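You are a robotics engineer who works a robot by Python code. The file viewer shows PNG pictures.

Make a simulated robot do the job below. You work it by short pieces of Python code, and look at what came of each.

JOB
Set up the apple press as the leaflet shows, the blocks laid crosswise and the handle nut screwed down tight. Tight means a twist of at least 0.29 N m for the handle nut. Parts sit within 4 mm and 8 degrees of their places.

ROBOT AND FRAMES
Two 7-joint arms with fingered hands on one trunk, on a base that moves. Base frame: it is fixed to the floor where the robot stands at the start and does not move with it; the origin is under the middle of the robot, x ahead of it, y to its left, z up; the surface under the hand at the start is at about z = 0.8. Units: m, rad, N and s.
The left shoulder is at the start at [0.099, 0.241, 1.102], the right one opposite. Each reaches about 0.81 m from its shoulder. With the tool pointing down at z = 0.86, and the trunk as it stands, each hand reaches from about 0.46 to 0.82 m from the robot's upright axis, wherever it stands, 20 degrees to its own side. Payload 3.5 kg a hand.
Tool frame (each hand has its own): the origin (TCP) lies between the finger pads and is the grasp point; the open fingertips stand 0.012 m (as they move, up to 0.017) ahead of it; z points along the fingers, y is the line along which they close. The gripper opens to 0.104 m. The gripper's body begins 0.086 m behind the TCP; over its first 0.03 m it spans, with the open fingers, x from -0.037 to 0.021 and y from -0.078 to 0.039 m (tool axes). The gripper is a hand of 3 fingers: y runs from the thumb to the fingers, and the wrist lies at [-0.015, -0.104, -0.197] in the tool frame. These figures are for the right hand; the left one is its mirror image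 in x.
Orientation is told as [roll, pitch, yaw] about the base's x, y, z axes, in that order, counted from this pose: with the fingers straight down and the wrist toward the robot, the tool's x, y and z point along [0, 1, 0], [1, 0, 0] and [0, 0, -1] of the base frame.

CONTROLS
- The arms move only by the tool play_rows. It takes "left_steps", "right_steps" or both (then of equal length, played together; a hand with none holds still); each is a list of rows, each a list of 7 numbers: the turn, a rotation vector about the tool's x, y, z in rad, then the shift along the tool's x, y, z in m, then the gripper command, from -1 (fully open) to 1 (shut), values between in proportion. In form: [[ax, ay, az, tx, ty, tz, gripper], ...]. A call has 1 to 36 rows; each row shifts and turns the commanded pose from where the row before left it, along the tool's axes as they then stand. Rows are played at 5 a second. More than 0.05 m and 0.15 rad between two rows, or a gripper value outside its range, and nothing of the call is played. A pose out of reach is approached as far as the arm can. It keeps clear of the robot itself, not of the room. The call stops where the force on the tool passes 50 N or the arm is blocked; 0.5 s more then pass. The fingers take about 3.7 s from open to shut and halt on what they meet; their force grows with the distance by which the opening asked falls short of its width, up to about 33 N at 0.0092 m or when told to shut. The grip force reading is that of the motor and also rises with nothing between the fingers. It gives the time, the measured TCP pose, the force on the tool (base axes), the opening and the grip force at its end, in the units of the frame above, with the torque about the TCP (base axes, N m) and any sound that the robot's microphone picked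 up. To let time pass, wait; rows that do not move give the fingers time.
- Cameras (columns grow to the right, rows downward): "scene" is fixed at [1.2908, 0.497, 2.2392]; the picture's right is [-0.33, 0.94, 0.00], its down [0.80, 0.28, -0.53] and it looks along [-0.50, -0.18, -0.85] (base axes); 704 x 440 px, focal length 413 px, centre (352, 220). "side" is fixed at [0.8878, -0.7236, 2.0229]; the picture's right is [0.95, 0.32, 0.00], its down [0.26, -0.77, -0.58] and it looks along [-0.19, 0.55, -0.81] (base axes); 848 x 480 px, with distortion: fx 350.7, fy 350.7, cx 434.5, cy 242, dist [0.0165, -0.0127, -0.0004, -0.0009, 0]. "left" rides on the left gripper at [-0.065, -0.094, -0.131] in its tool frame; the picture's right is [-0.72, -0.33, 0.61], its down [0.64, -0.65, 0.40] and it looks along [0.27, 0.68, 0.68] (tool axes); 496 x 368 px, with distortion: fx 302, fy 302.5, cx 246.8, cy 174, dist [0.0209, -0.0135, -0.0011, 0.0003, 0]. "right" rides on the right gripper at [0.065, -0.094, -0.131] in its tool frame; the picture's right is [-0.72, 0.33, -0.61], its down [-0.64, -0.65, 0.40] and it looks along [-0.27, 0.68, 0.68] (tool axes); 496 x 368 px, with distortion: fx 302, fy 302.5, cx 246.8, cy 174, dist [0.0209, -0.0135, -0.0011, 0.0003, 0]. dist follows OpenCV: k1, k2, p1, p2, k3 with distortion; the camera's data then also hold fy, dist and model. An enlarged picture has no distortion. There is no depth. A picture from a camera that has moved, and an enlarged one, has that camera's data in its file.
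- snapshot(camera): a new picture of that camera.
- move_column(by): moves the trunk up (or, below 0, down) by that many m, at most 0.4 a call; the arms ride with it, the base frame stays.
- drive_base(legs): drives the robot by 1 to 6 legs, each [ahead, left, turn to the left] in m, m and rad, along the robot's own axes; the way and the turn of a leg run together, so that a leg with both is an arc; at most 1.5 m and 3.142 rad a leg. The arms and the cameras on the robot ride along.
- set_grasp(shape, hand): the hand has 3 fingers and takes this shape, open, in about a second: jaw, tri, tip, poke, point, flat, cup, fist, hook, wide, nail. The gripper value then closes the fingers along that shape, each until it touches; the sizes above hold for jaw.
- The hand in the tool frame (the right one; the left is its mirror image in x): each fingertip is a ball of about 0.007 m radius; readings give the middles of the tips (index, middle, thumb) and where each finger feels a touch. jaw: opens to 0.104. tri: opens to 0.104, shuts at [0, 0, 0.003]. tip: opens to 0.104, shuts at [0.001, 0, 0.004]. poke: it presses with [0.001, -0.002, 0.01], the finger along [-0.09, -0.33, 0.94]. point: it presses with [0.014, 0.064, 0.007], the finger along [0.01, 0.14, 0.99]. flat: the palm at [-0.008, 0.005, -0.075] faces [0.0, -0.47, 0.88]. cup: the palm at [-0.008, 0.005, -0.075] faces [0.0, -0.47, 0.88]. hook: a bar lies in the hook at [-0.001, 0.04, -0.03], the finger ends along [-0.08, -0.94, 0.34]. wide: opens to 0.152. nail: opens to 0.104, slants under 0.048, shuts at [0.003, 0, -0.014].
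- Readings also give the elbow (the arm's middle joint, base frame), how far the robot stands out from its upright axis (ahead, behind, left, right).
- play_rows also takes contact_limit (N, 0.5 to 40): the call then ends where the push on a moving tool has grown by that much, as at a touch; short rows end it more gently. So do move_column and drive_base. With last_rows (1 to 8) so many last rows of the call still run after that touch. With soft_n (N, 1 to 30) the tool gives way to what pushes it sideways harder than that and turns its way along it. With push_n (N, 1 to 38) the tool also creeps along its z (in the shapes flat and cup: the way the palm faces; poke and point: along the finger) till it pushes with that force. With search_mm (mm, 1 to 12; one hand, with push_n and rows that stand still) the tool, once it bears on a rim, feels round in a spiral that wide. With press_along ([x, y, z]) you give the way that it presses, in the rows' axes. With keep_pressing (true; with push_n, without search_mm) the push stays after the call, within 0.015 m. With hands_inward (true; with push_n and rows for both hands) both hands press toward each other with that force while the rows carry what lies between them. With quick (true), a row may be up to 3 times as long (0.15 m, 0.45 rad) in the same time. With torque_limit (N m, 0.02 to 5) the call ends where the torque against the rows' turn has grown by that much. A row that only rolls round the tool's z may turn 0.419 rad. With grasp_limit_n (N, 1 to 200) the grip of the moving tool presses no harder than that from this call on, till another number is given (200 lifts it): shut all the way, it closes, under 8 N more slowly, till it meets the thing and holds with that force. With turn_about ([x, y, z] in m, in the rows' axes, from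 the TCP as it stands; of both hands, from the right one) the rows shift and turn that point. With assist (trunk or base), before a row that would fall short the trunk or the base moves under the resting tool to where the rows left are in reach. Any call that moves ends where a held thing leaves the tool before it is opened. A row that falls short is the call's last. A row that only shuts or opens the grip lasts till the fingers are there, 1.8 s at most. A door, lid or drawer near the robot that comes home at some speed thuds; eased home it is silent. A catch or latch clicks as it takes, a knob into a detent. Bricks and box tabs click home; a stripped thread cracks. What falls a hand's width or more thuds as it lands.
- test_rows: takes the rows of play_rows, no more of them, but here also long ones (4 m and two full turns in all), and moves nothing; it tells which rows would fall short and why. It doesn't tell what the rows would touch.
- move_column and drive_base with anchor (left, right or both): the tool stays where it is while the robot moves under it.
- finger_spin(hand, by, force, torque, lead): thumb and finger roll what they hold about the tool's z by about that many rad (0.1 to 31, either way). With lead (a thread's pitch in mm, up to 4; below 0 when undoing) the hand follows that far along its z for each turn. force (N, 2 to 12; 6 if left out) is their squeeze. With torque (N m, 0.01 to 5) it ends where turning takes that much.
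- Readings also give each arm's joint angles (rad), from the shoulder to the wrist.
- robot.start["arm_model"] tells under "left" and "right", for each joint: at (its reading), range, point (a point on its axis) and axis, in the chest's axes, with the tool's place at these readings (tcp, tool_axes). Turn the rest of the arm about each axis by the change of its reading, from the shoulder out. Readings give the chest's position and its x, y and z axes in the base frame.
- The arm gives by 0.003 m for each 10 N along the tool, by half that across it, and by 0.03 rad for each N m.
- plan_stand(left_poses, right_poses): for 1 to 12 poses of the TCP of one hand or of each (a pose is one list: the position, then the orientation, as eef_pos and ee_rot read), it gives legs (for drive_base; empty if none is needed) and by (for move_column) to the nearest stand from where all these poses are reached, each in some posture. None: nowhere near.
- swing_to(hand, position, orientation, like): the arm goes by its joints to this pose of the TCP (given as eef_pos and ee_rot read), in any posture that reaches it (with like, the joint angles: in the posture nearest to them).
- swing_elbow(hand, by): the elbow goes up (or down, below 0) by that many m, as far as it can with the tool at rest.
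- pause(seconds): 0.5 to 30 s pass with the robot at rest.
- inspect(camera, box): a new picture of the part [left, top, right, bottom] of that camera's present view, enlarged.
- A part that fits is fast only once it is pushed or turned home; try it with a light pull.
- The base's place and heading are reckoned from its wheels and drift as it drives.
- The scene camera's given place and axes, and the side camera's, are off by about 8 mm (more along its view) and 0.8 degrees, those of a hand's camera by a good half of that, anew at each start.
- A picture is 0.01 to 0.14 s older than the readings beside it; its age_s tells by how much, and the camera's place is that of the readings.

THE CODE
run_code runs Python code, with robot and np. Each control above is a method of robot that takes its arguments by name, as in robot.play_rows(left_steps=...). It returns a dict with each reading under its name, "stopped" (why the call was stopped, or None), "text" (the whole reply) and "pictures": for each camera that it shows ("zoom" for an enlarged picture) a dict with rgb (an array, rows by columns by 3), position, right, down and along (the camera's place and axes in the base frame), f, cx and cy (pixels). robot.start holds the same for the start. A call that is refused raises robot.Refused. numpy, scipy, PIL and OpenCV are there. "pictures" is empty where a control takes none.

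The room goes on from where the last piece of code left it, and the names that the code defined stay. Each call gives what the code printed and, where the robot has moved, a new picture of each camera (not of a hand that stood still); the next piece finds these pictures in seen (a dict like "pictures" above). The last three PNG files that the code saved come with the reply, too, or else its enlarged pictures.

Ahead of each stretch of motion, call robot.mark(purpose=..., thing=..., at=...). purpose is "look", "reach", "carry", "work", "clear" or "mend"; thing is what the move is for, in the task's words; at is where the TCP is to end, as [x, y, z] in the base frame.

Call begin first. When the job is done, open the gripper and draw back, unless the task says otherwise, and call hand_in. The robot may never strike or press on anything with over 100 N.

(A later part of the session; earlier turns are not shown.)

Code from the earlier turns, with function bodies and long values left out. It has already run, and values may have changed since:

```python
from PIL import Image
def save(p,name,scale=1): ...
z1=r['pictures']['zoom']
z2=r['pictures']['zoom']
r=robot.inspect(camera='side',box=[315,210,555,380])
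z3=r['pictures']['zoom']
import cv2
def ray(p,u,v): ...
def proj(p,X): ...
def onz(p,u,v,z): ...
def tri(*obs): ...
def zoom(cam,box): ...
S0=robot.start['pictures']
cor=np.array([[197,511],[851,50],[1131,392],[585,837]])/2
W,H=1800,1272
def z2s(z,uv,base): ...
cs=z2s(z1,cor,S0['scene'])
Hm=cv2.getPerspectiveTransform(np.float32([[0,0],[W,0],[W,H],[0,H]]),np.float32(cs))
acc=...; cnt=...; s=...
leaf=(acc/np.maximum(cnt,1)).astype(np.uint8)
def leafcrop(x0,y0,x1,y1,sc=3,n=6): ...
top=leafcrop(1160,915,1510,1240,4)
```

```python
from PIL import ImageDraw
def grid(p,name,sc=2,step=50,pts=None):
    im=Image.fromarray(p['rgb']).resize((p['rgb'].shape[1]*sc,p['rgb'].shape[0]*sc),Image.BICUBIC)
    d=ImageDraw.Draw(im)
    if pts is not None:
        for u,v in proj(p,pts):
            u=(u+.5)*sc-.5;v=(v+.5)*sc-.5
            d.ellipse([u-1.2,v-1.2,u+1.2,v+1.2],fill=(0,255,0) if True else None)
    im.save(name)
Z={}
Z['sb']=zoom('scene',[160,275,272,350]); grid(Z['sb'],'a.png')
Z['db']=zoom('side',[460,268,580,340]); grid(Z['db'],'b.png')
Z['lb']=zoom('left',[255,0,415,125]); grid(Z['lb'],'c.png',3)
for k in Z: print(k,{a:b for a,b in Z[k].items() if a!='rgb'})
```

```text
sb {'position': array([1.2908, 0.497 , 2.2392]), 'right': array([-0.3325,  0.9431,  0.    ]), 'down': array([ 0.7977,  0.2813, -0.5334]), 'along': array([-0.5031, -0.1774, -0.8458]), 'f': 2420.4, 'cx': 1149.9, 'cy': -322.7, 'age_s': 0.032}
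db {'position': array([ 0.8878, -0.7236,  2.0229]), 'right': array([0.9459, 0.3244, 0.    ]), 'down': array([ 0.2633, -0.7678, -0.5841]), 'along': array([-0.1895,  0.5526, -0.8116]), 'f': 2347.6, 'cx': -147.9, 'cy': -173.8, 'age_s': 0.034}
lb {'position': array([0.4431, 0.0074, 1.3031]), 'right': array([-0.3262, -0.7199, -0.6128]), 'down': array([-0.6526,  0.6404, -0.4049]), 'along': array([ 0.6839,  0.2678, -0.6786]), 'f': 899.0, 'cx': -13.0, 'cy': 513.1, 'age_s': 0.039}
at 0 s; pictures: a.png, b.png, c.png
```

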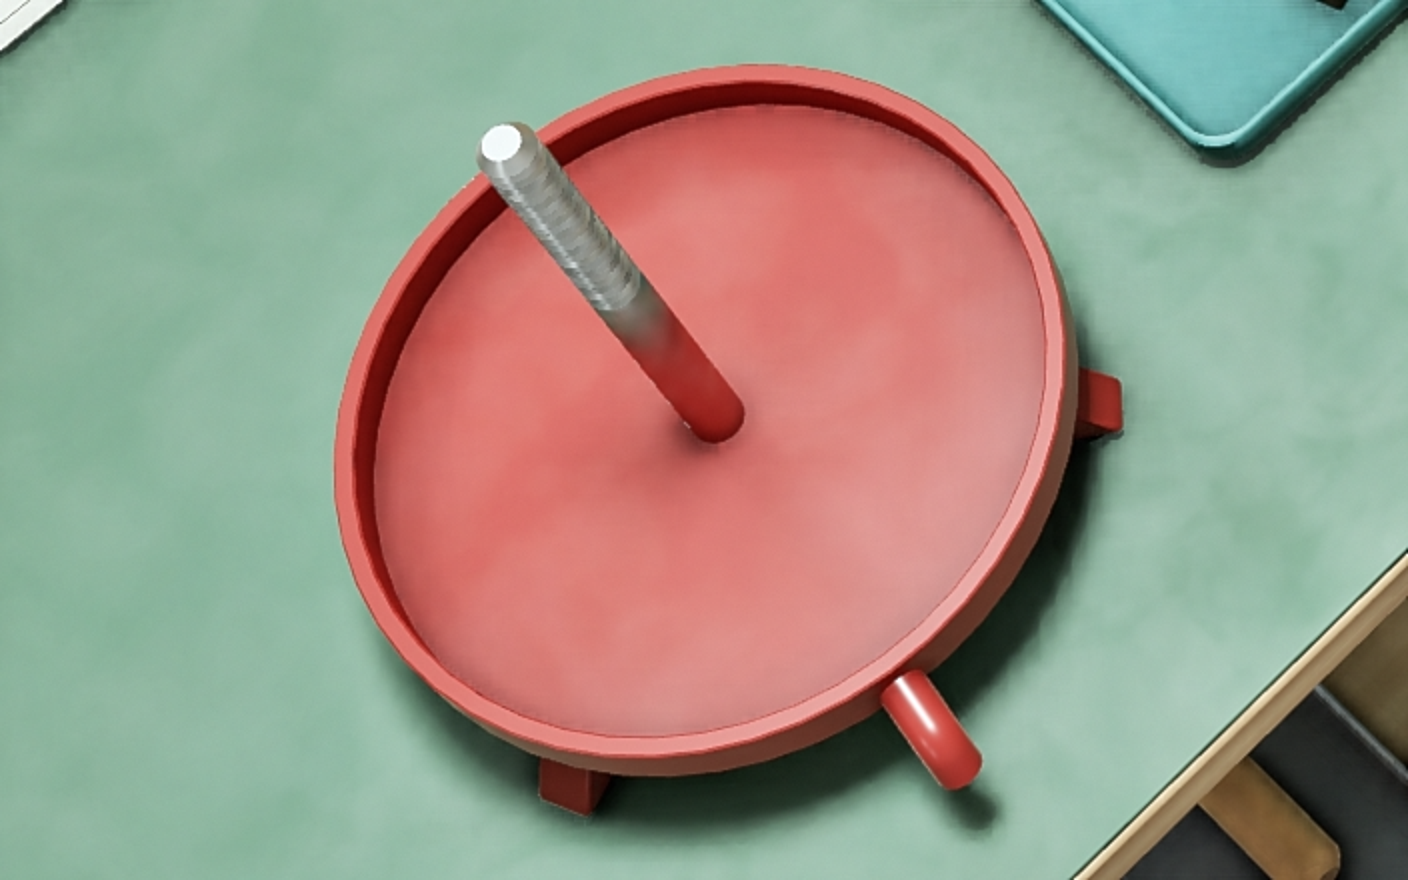

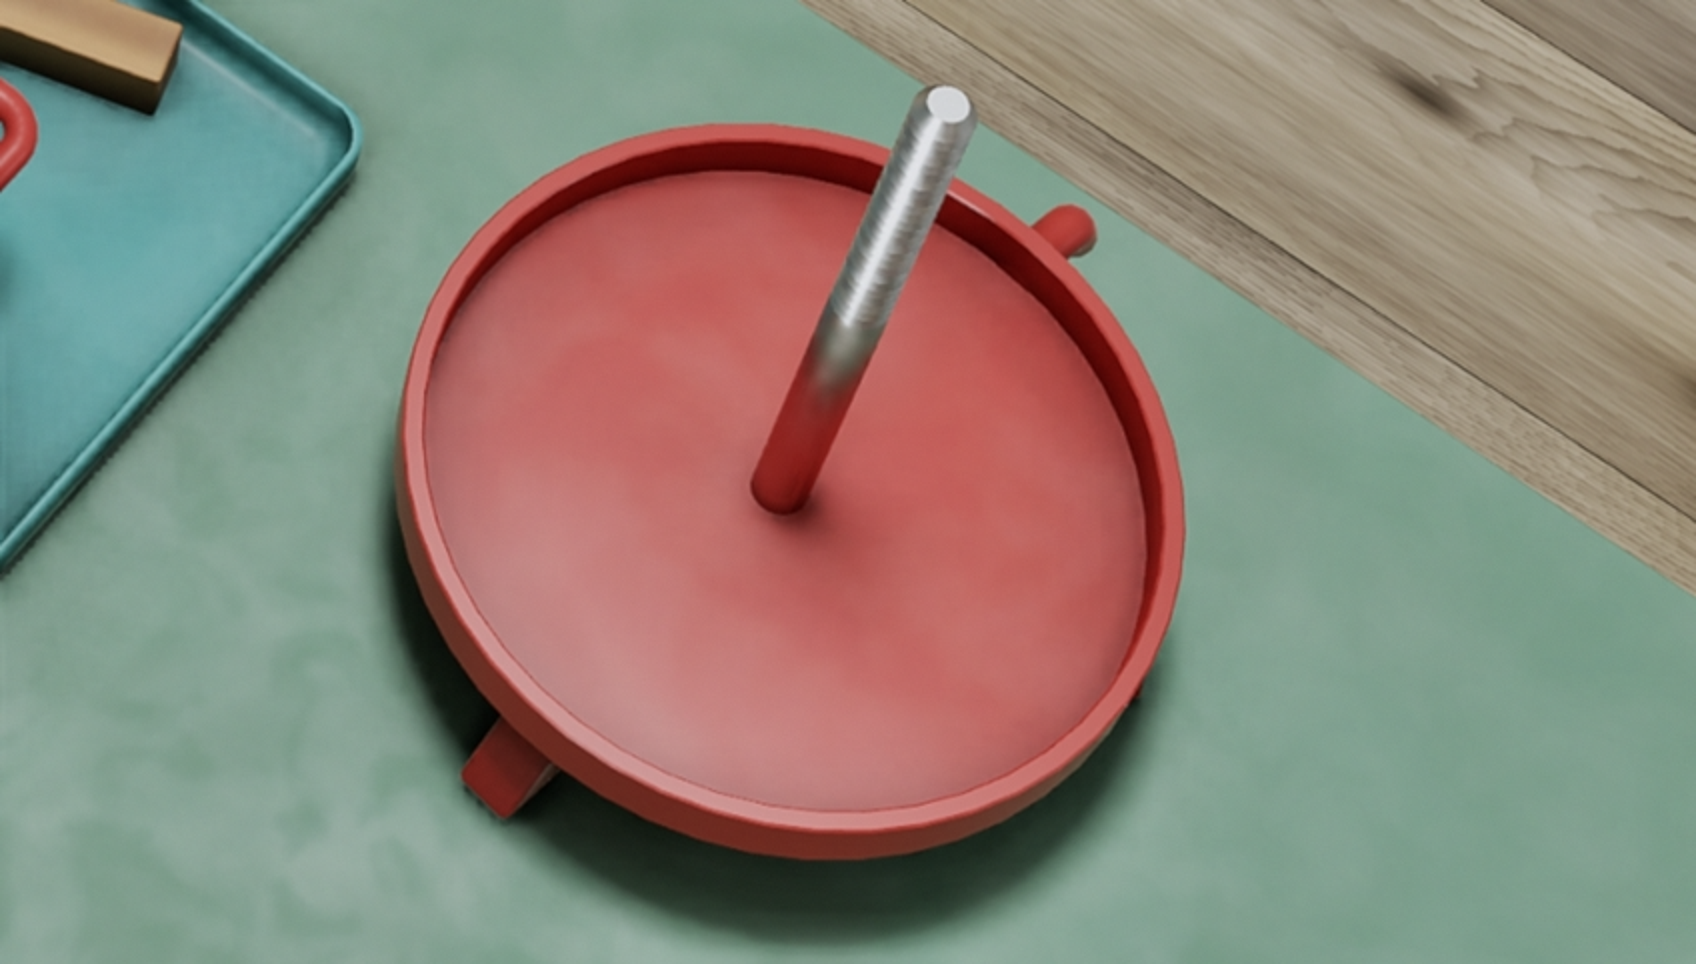

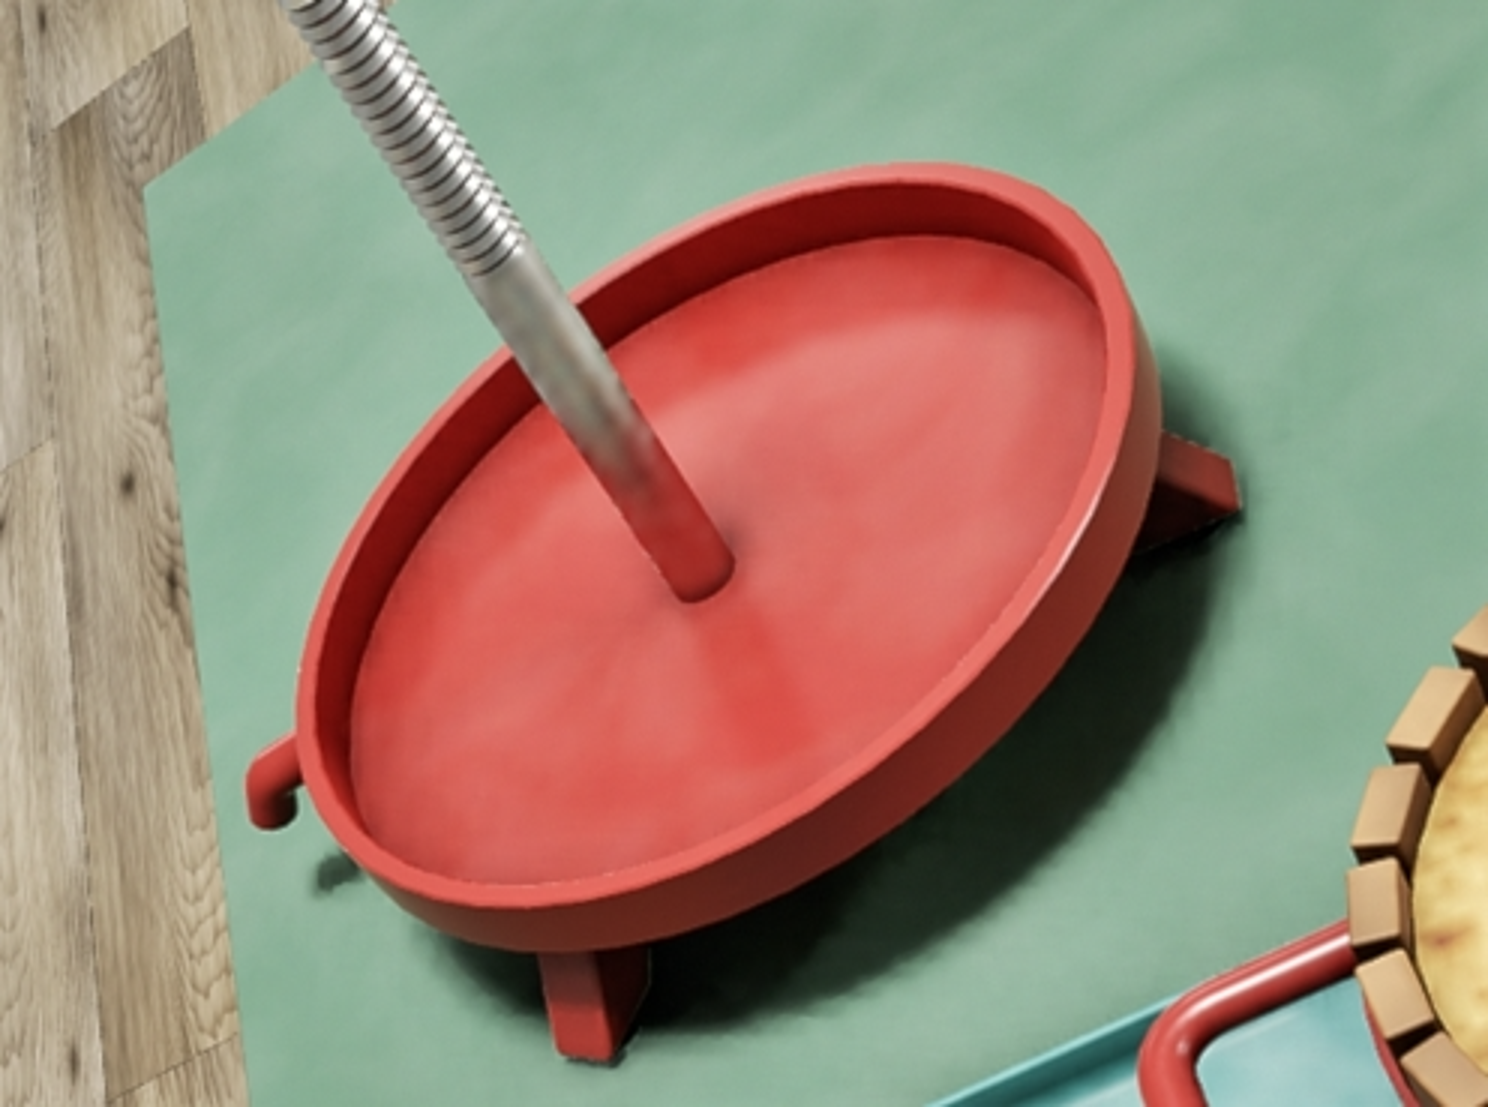

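```python
Z['sk']=zoom('scene',[182,202,298,280]); grid(Z['sk'],'a.png')
Z['dk']=zoom('side',[375,255,505,328]); grid(Z['dk'],'b.png')
Z['lk']=zoom('left',[310,30,496,215]); grid(Z['lk'],'c.png',3)
```

```text
at 0 s; pictures: a.png, b.png, c.png
```

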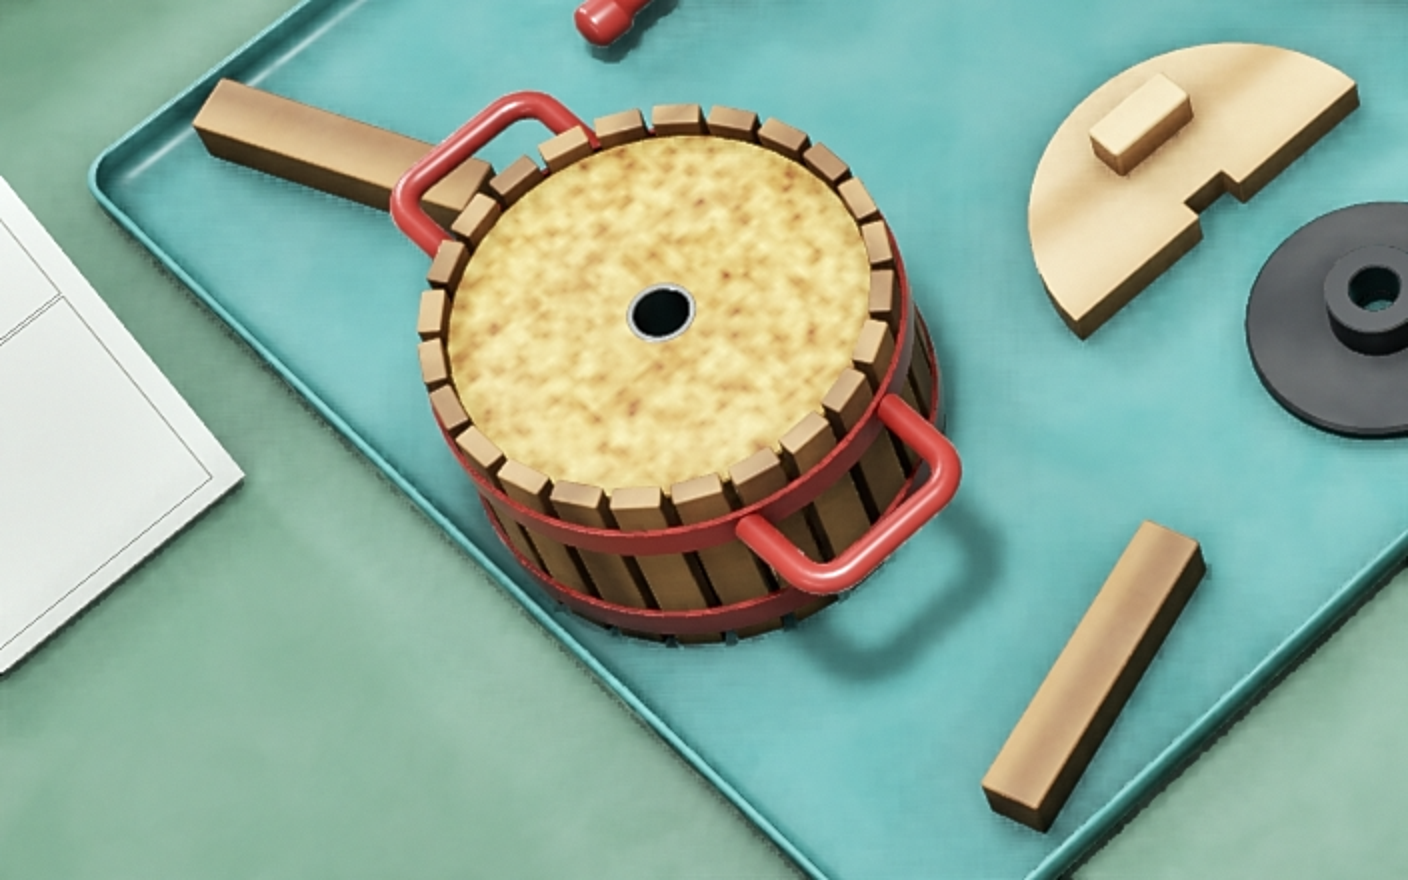

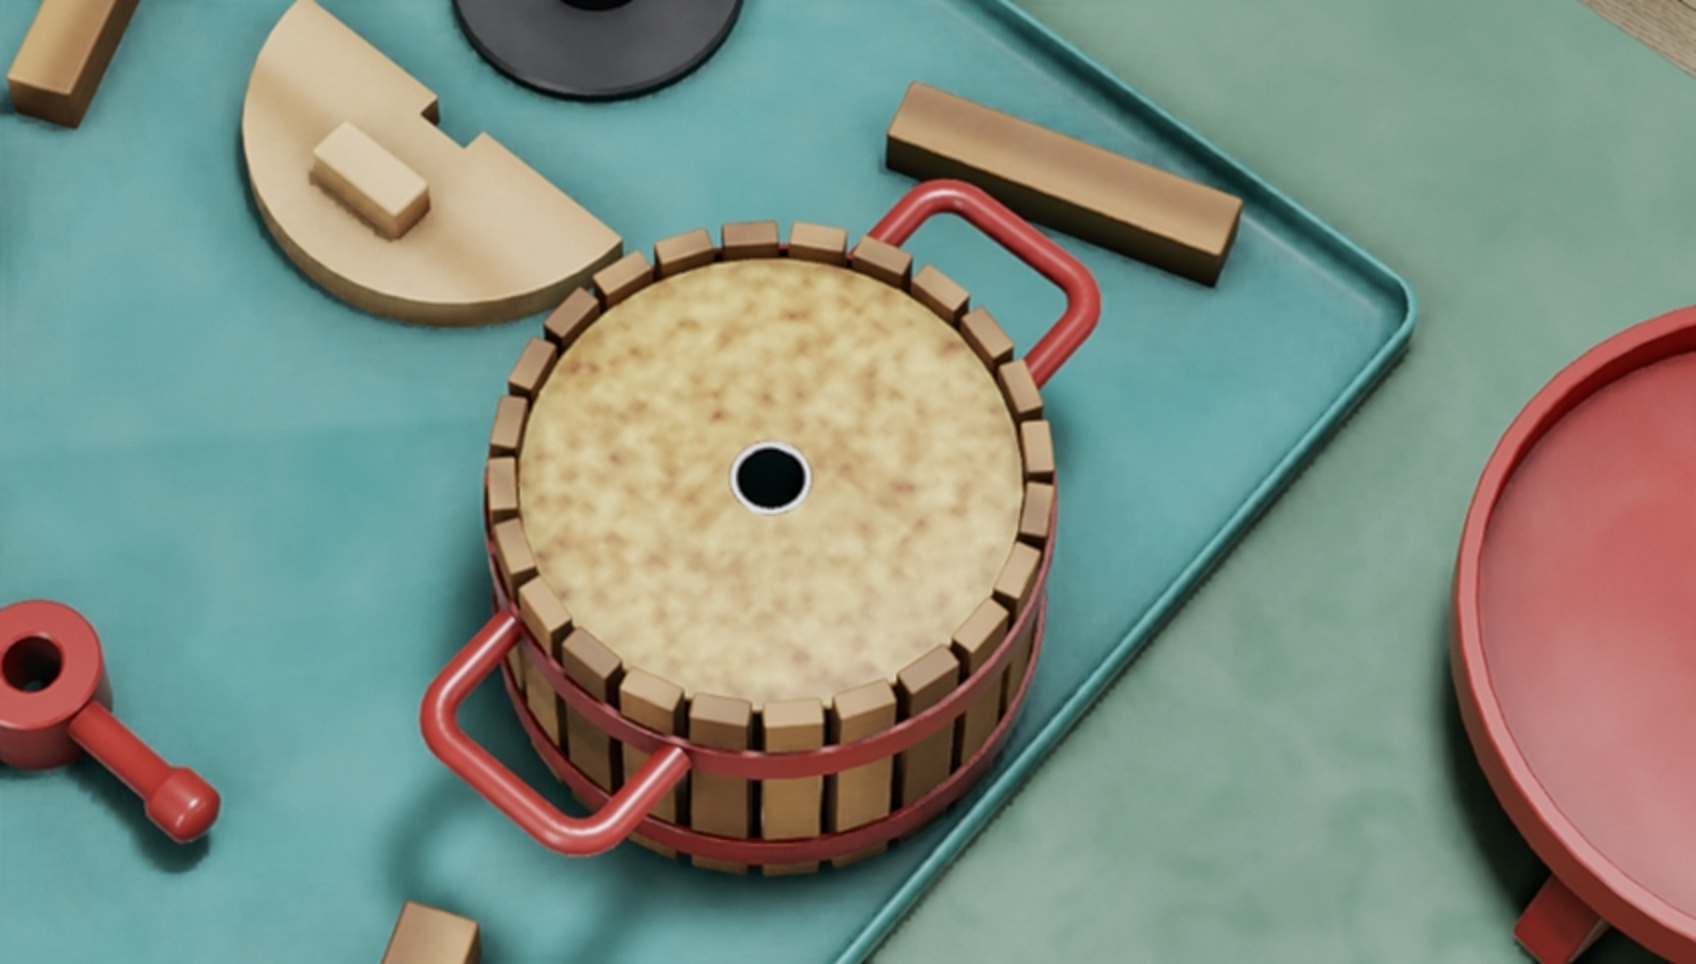

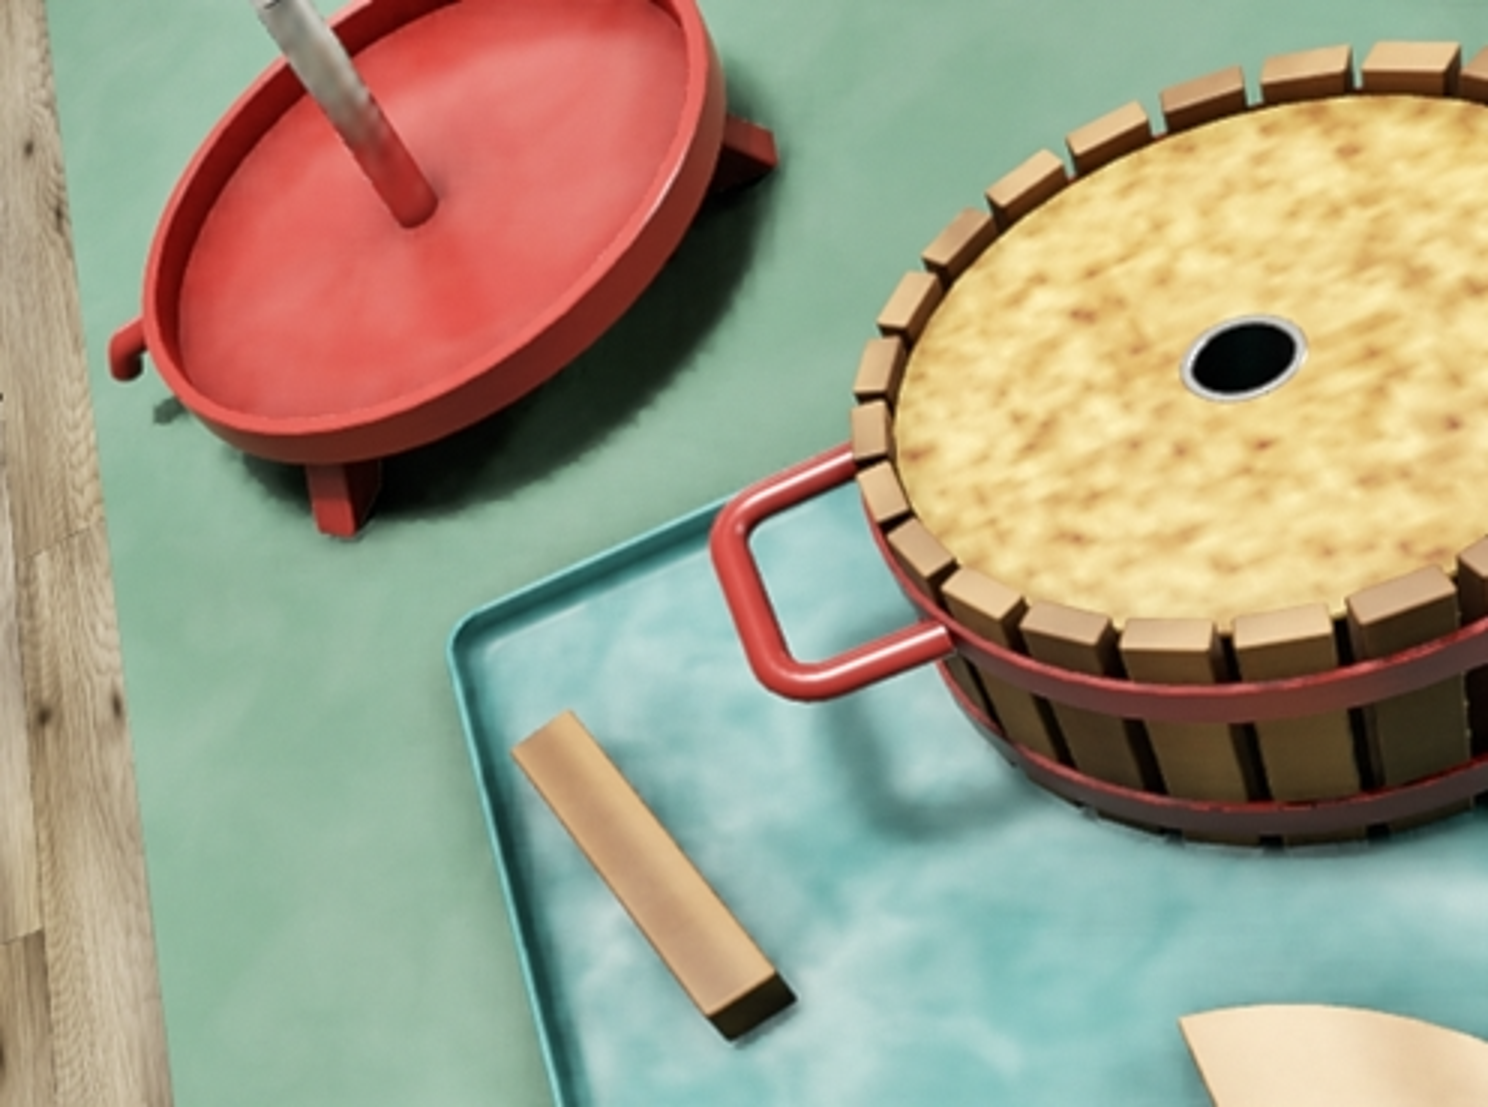

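```python
Z['sp']=zoom('scene',[245,180,357,250]); grid(Z['sp'],'a.png')
Z['dp']=zoom('side',[350,215,474,285]); grid(Z['dp'],'b.png')
Z['lp']=zoom('left',[330,190,496,368]); grid(Z['lp'],'c.png',3)
```

```text
at 0 s; pictures: a.png, b.png, c.png
```

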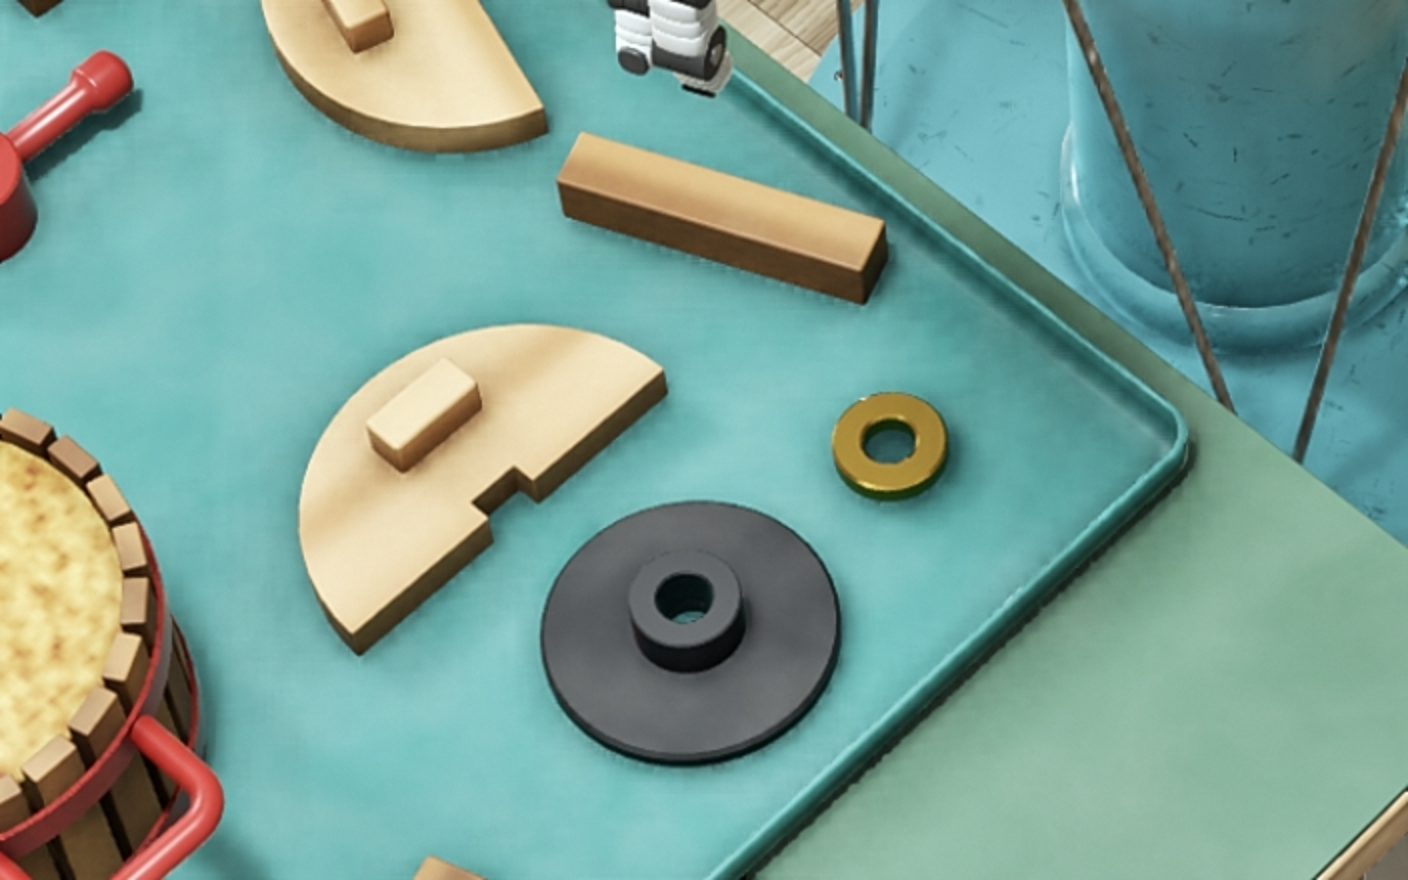

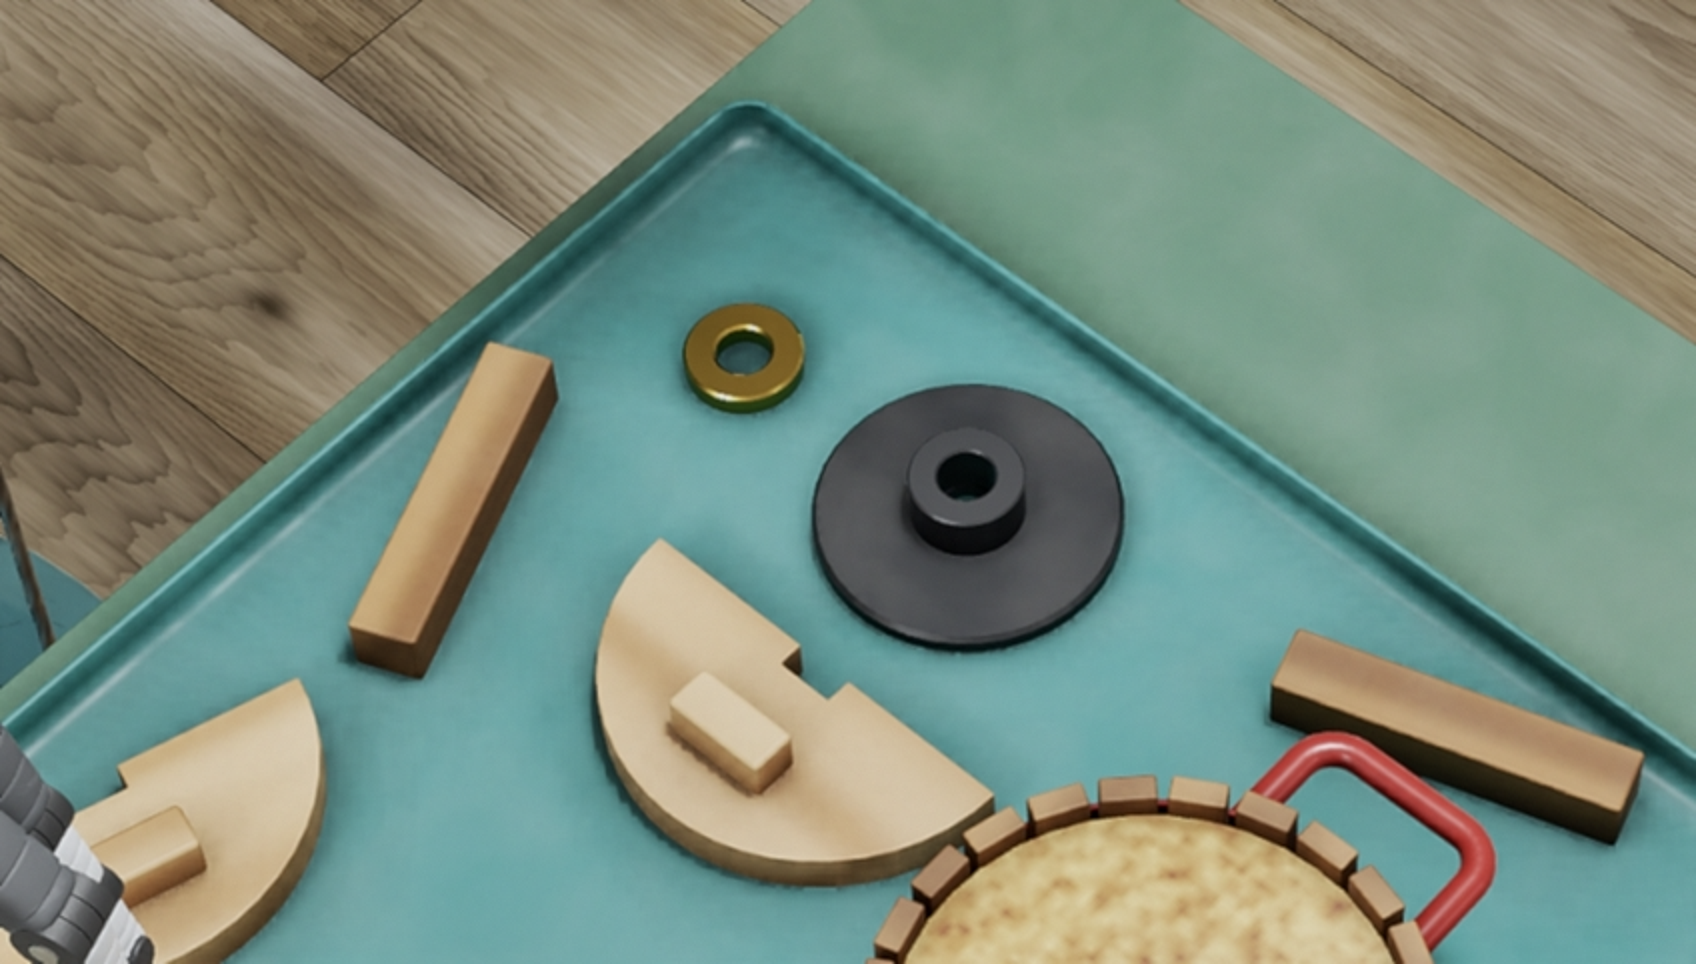

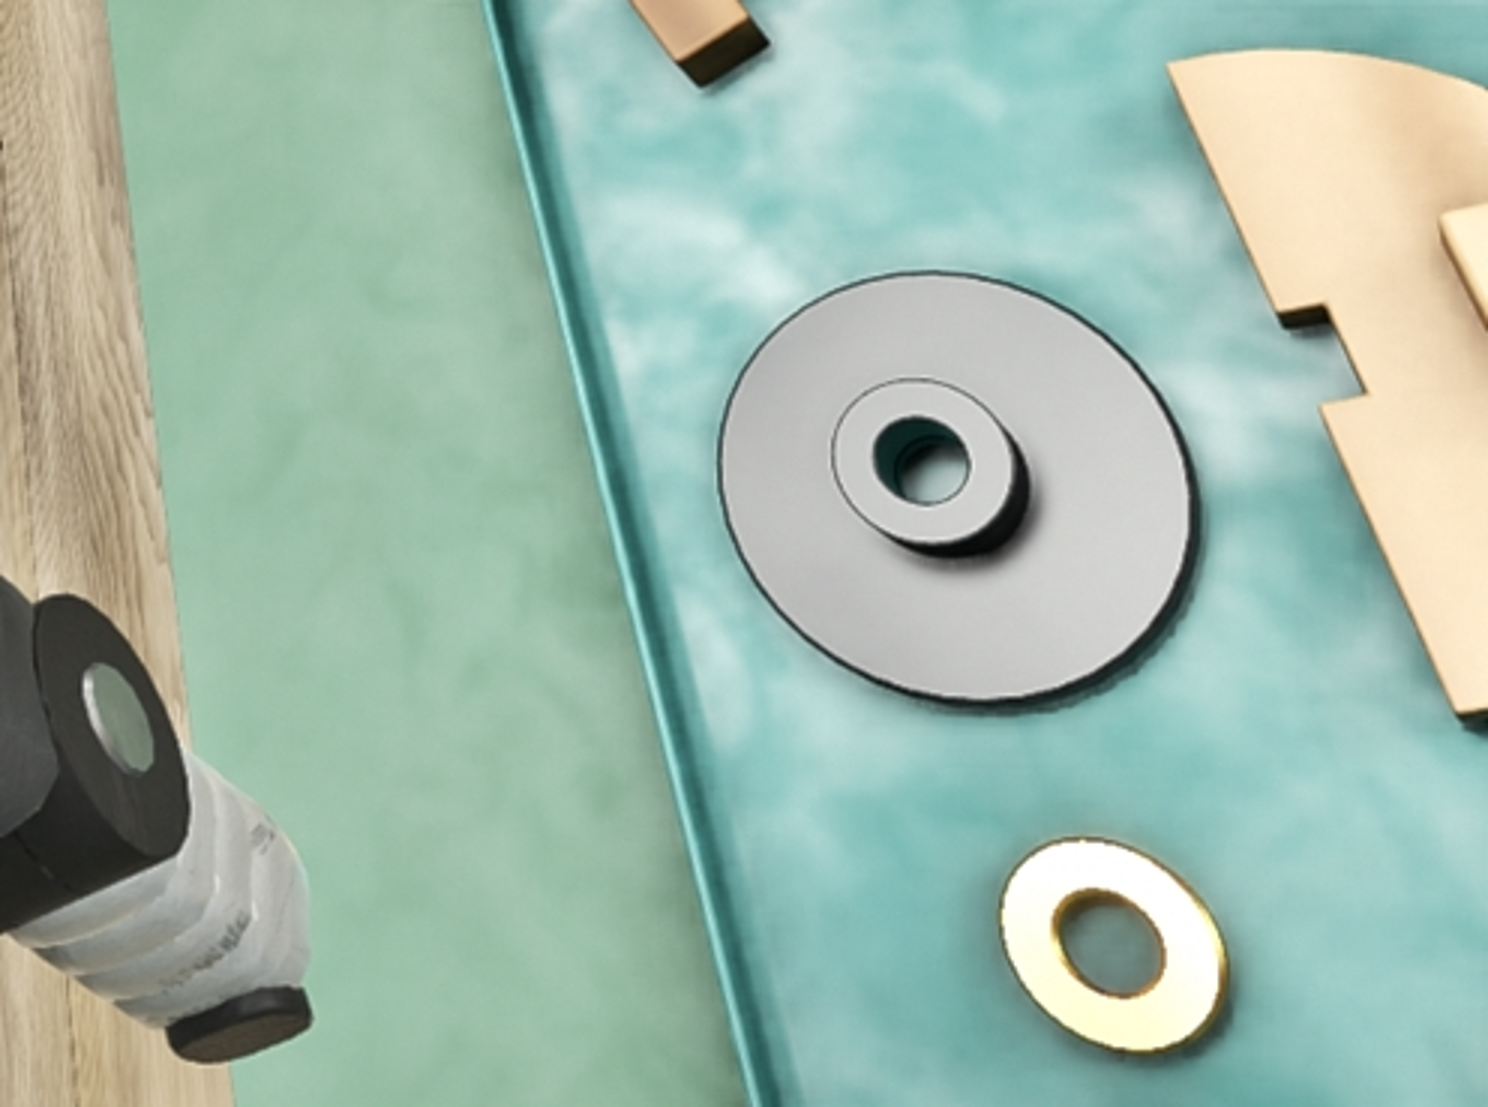

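```python
Z['sn']=zoom('scene',[185,150,301,225]); grid(Z['sn'],'a.png')
Z['dn']=zoom('side',[315,280,445,372]); grid(Z['dn'],'b.png')
Z['rn']=zoom('right',[0,130,240,368]); grid(Z['rn'],'c.png',3)
```

```text
at 0 s; pictures: a.png, b.png, c.png
```

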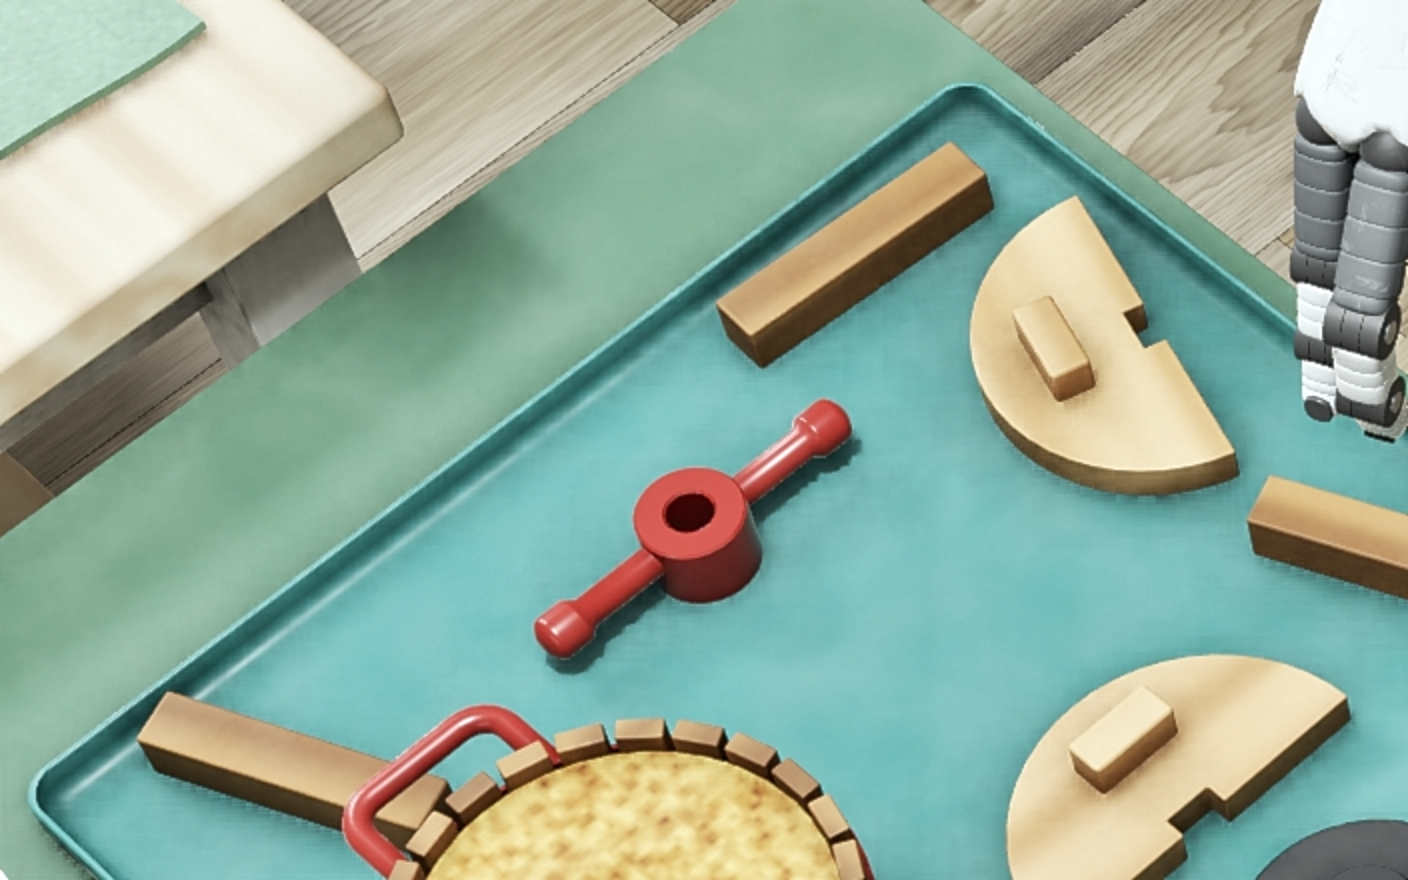

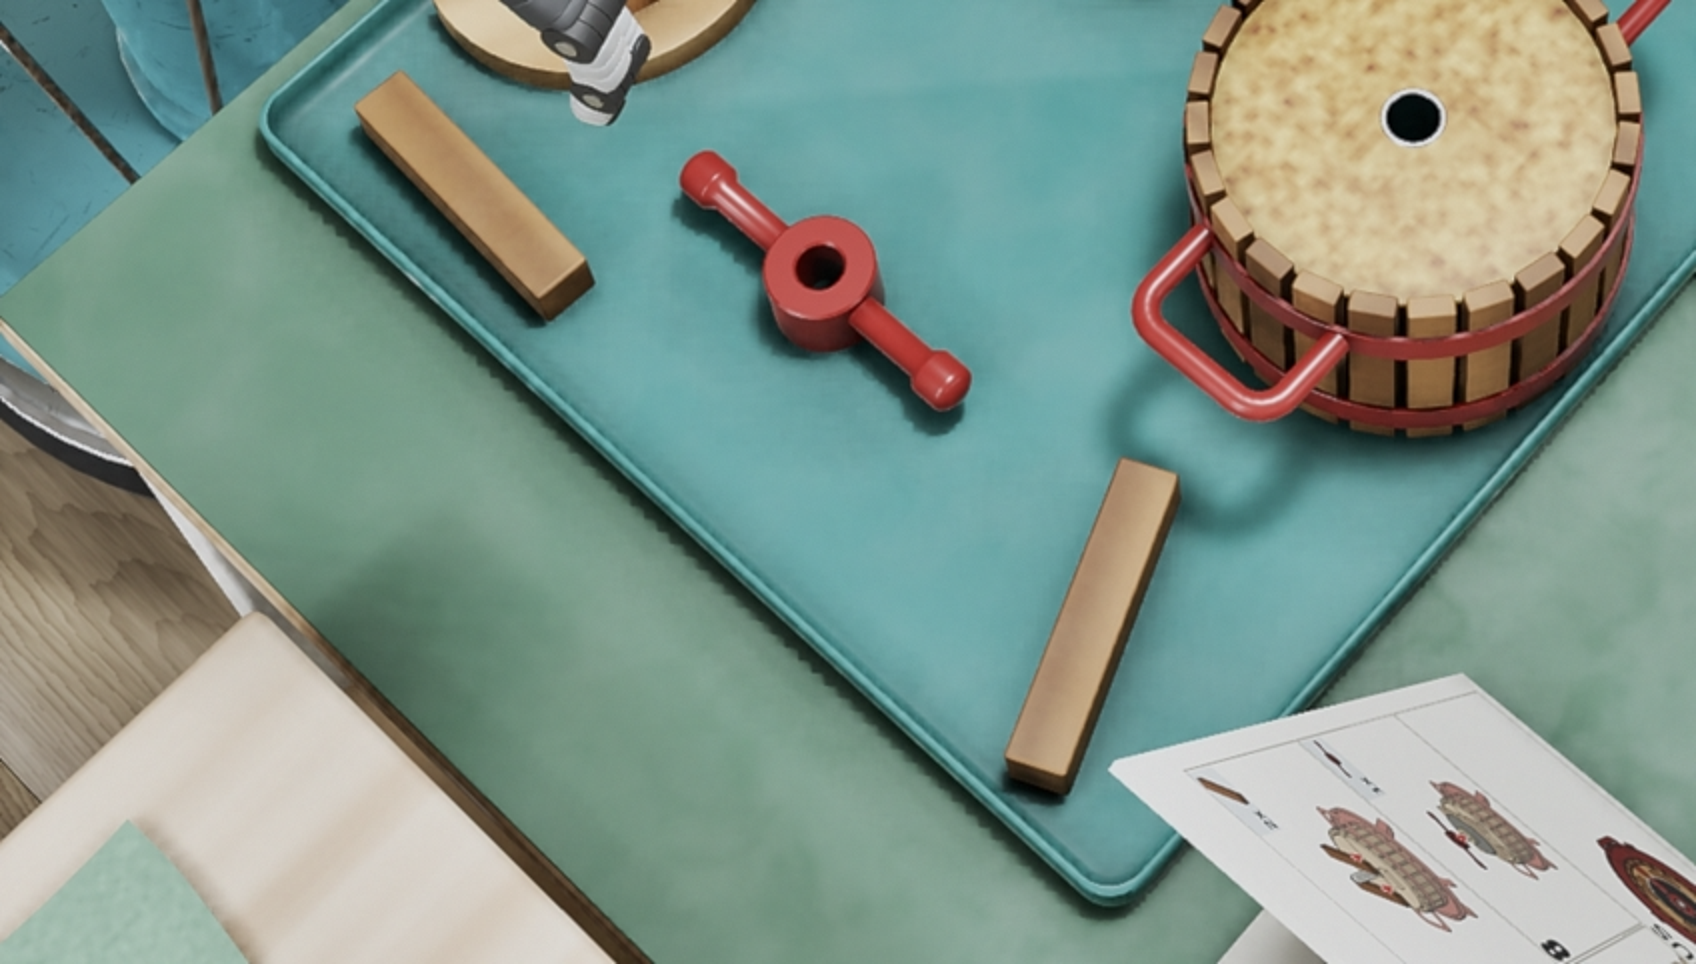

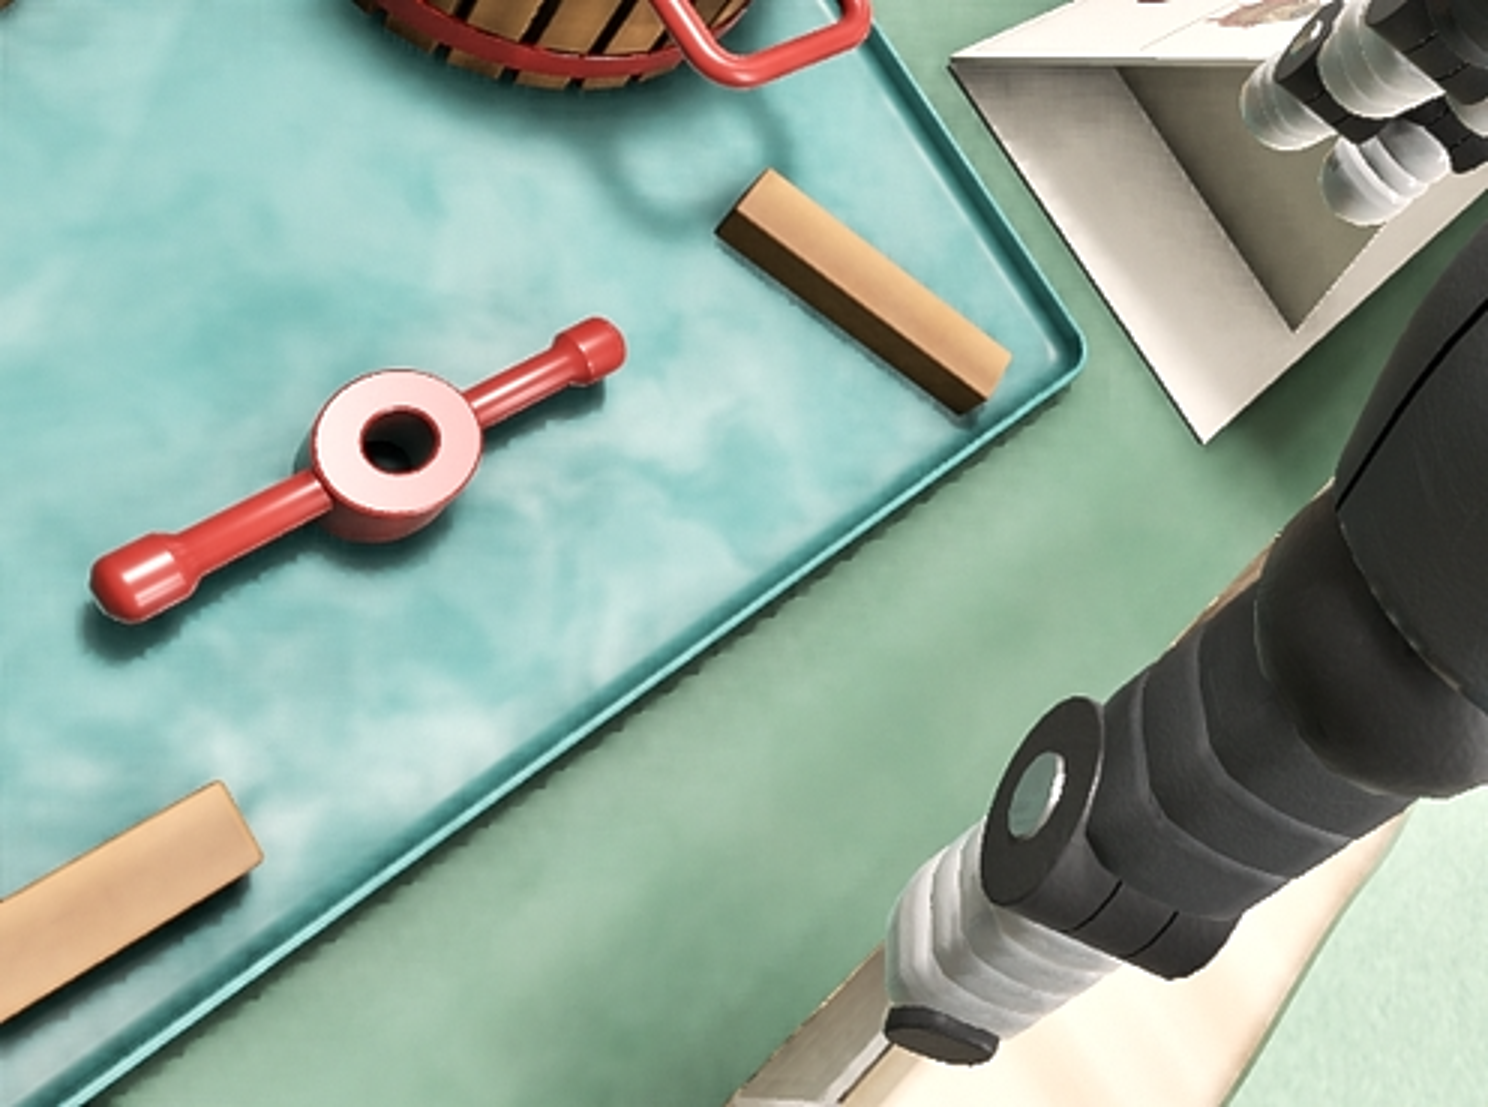

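```python
Z['rk']=zoom('right',[0,0,230,170]); grid(Z['rk'],'a.png',3)
Z['sh']=zoom('scene',[260,135,345,190]); grid(Z['sh'],'b.png')
Z['dh']=zoom('side',[375,140,465,195]); grid(Z['dh'],'c.png')
```

```text
at 0 s; pictures: a.png, b.png, c.png
```

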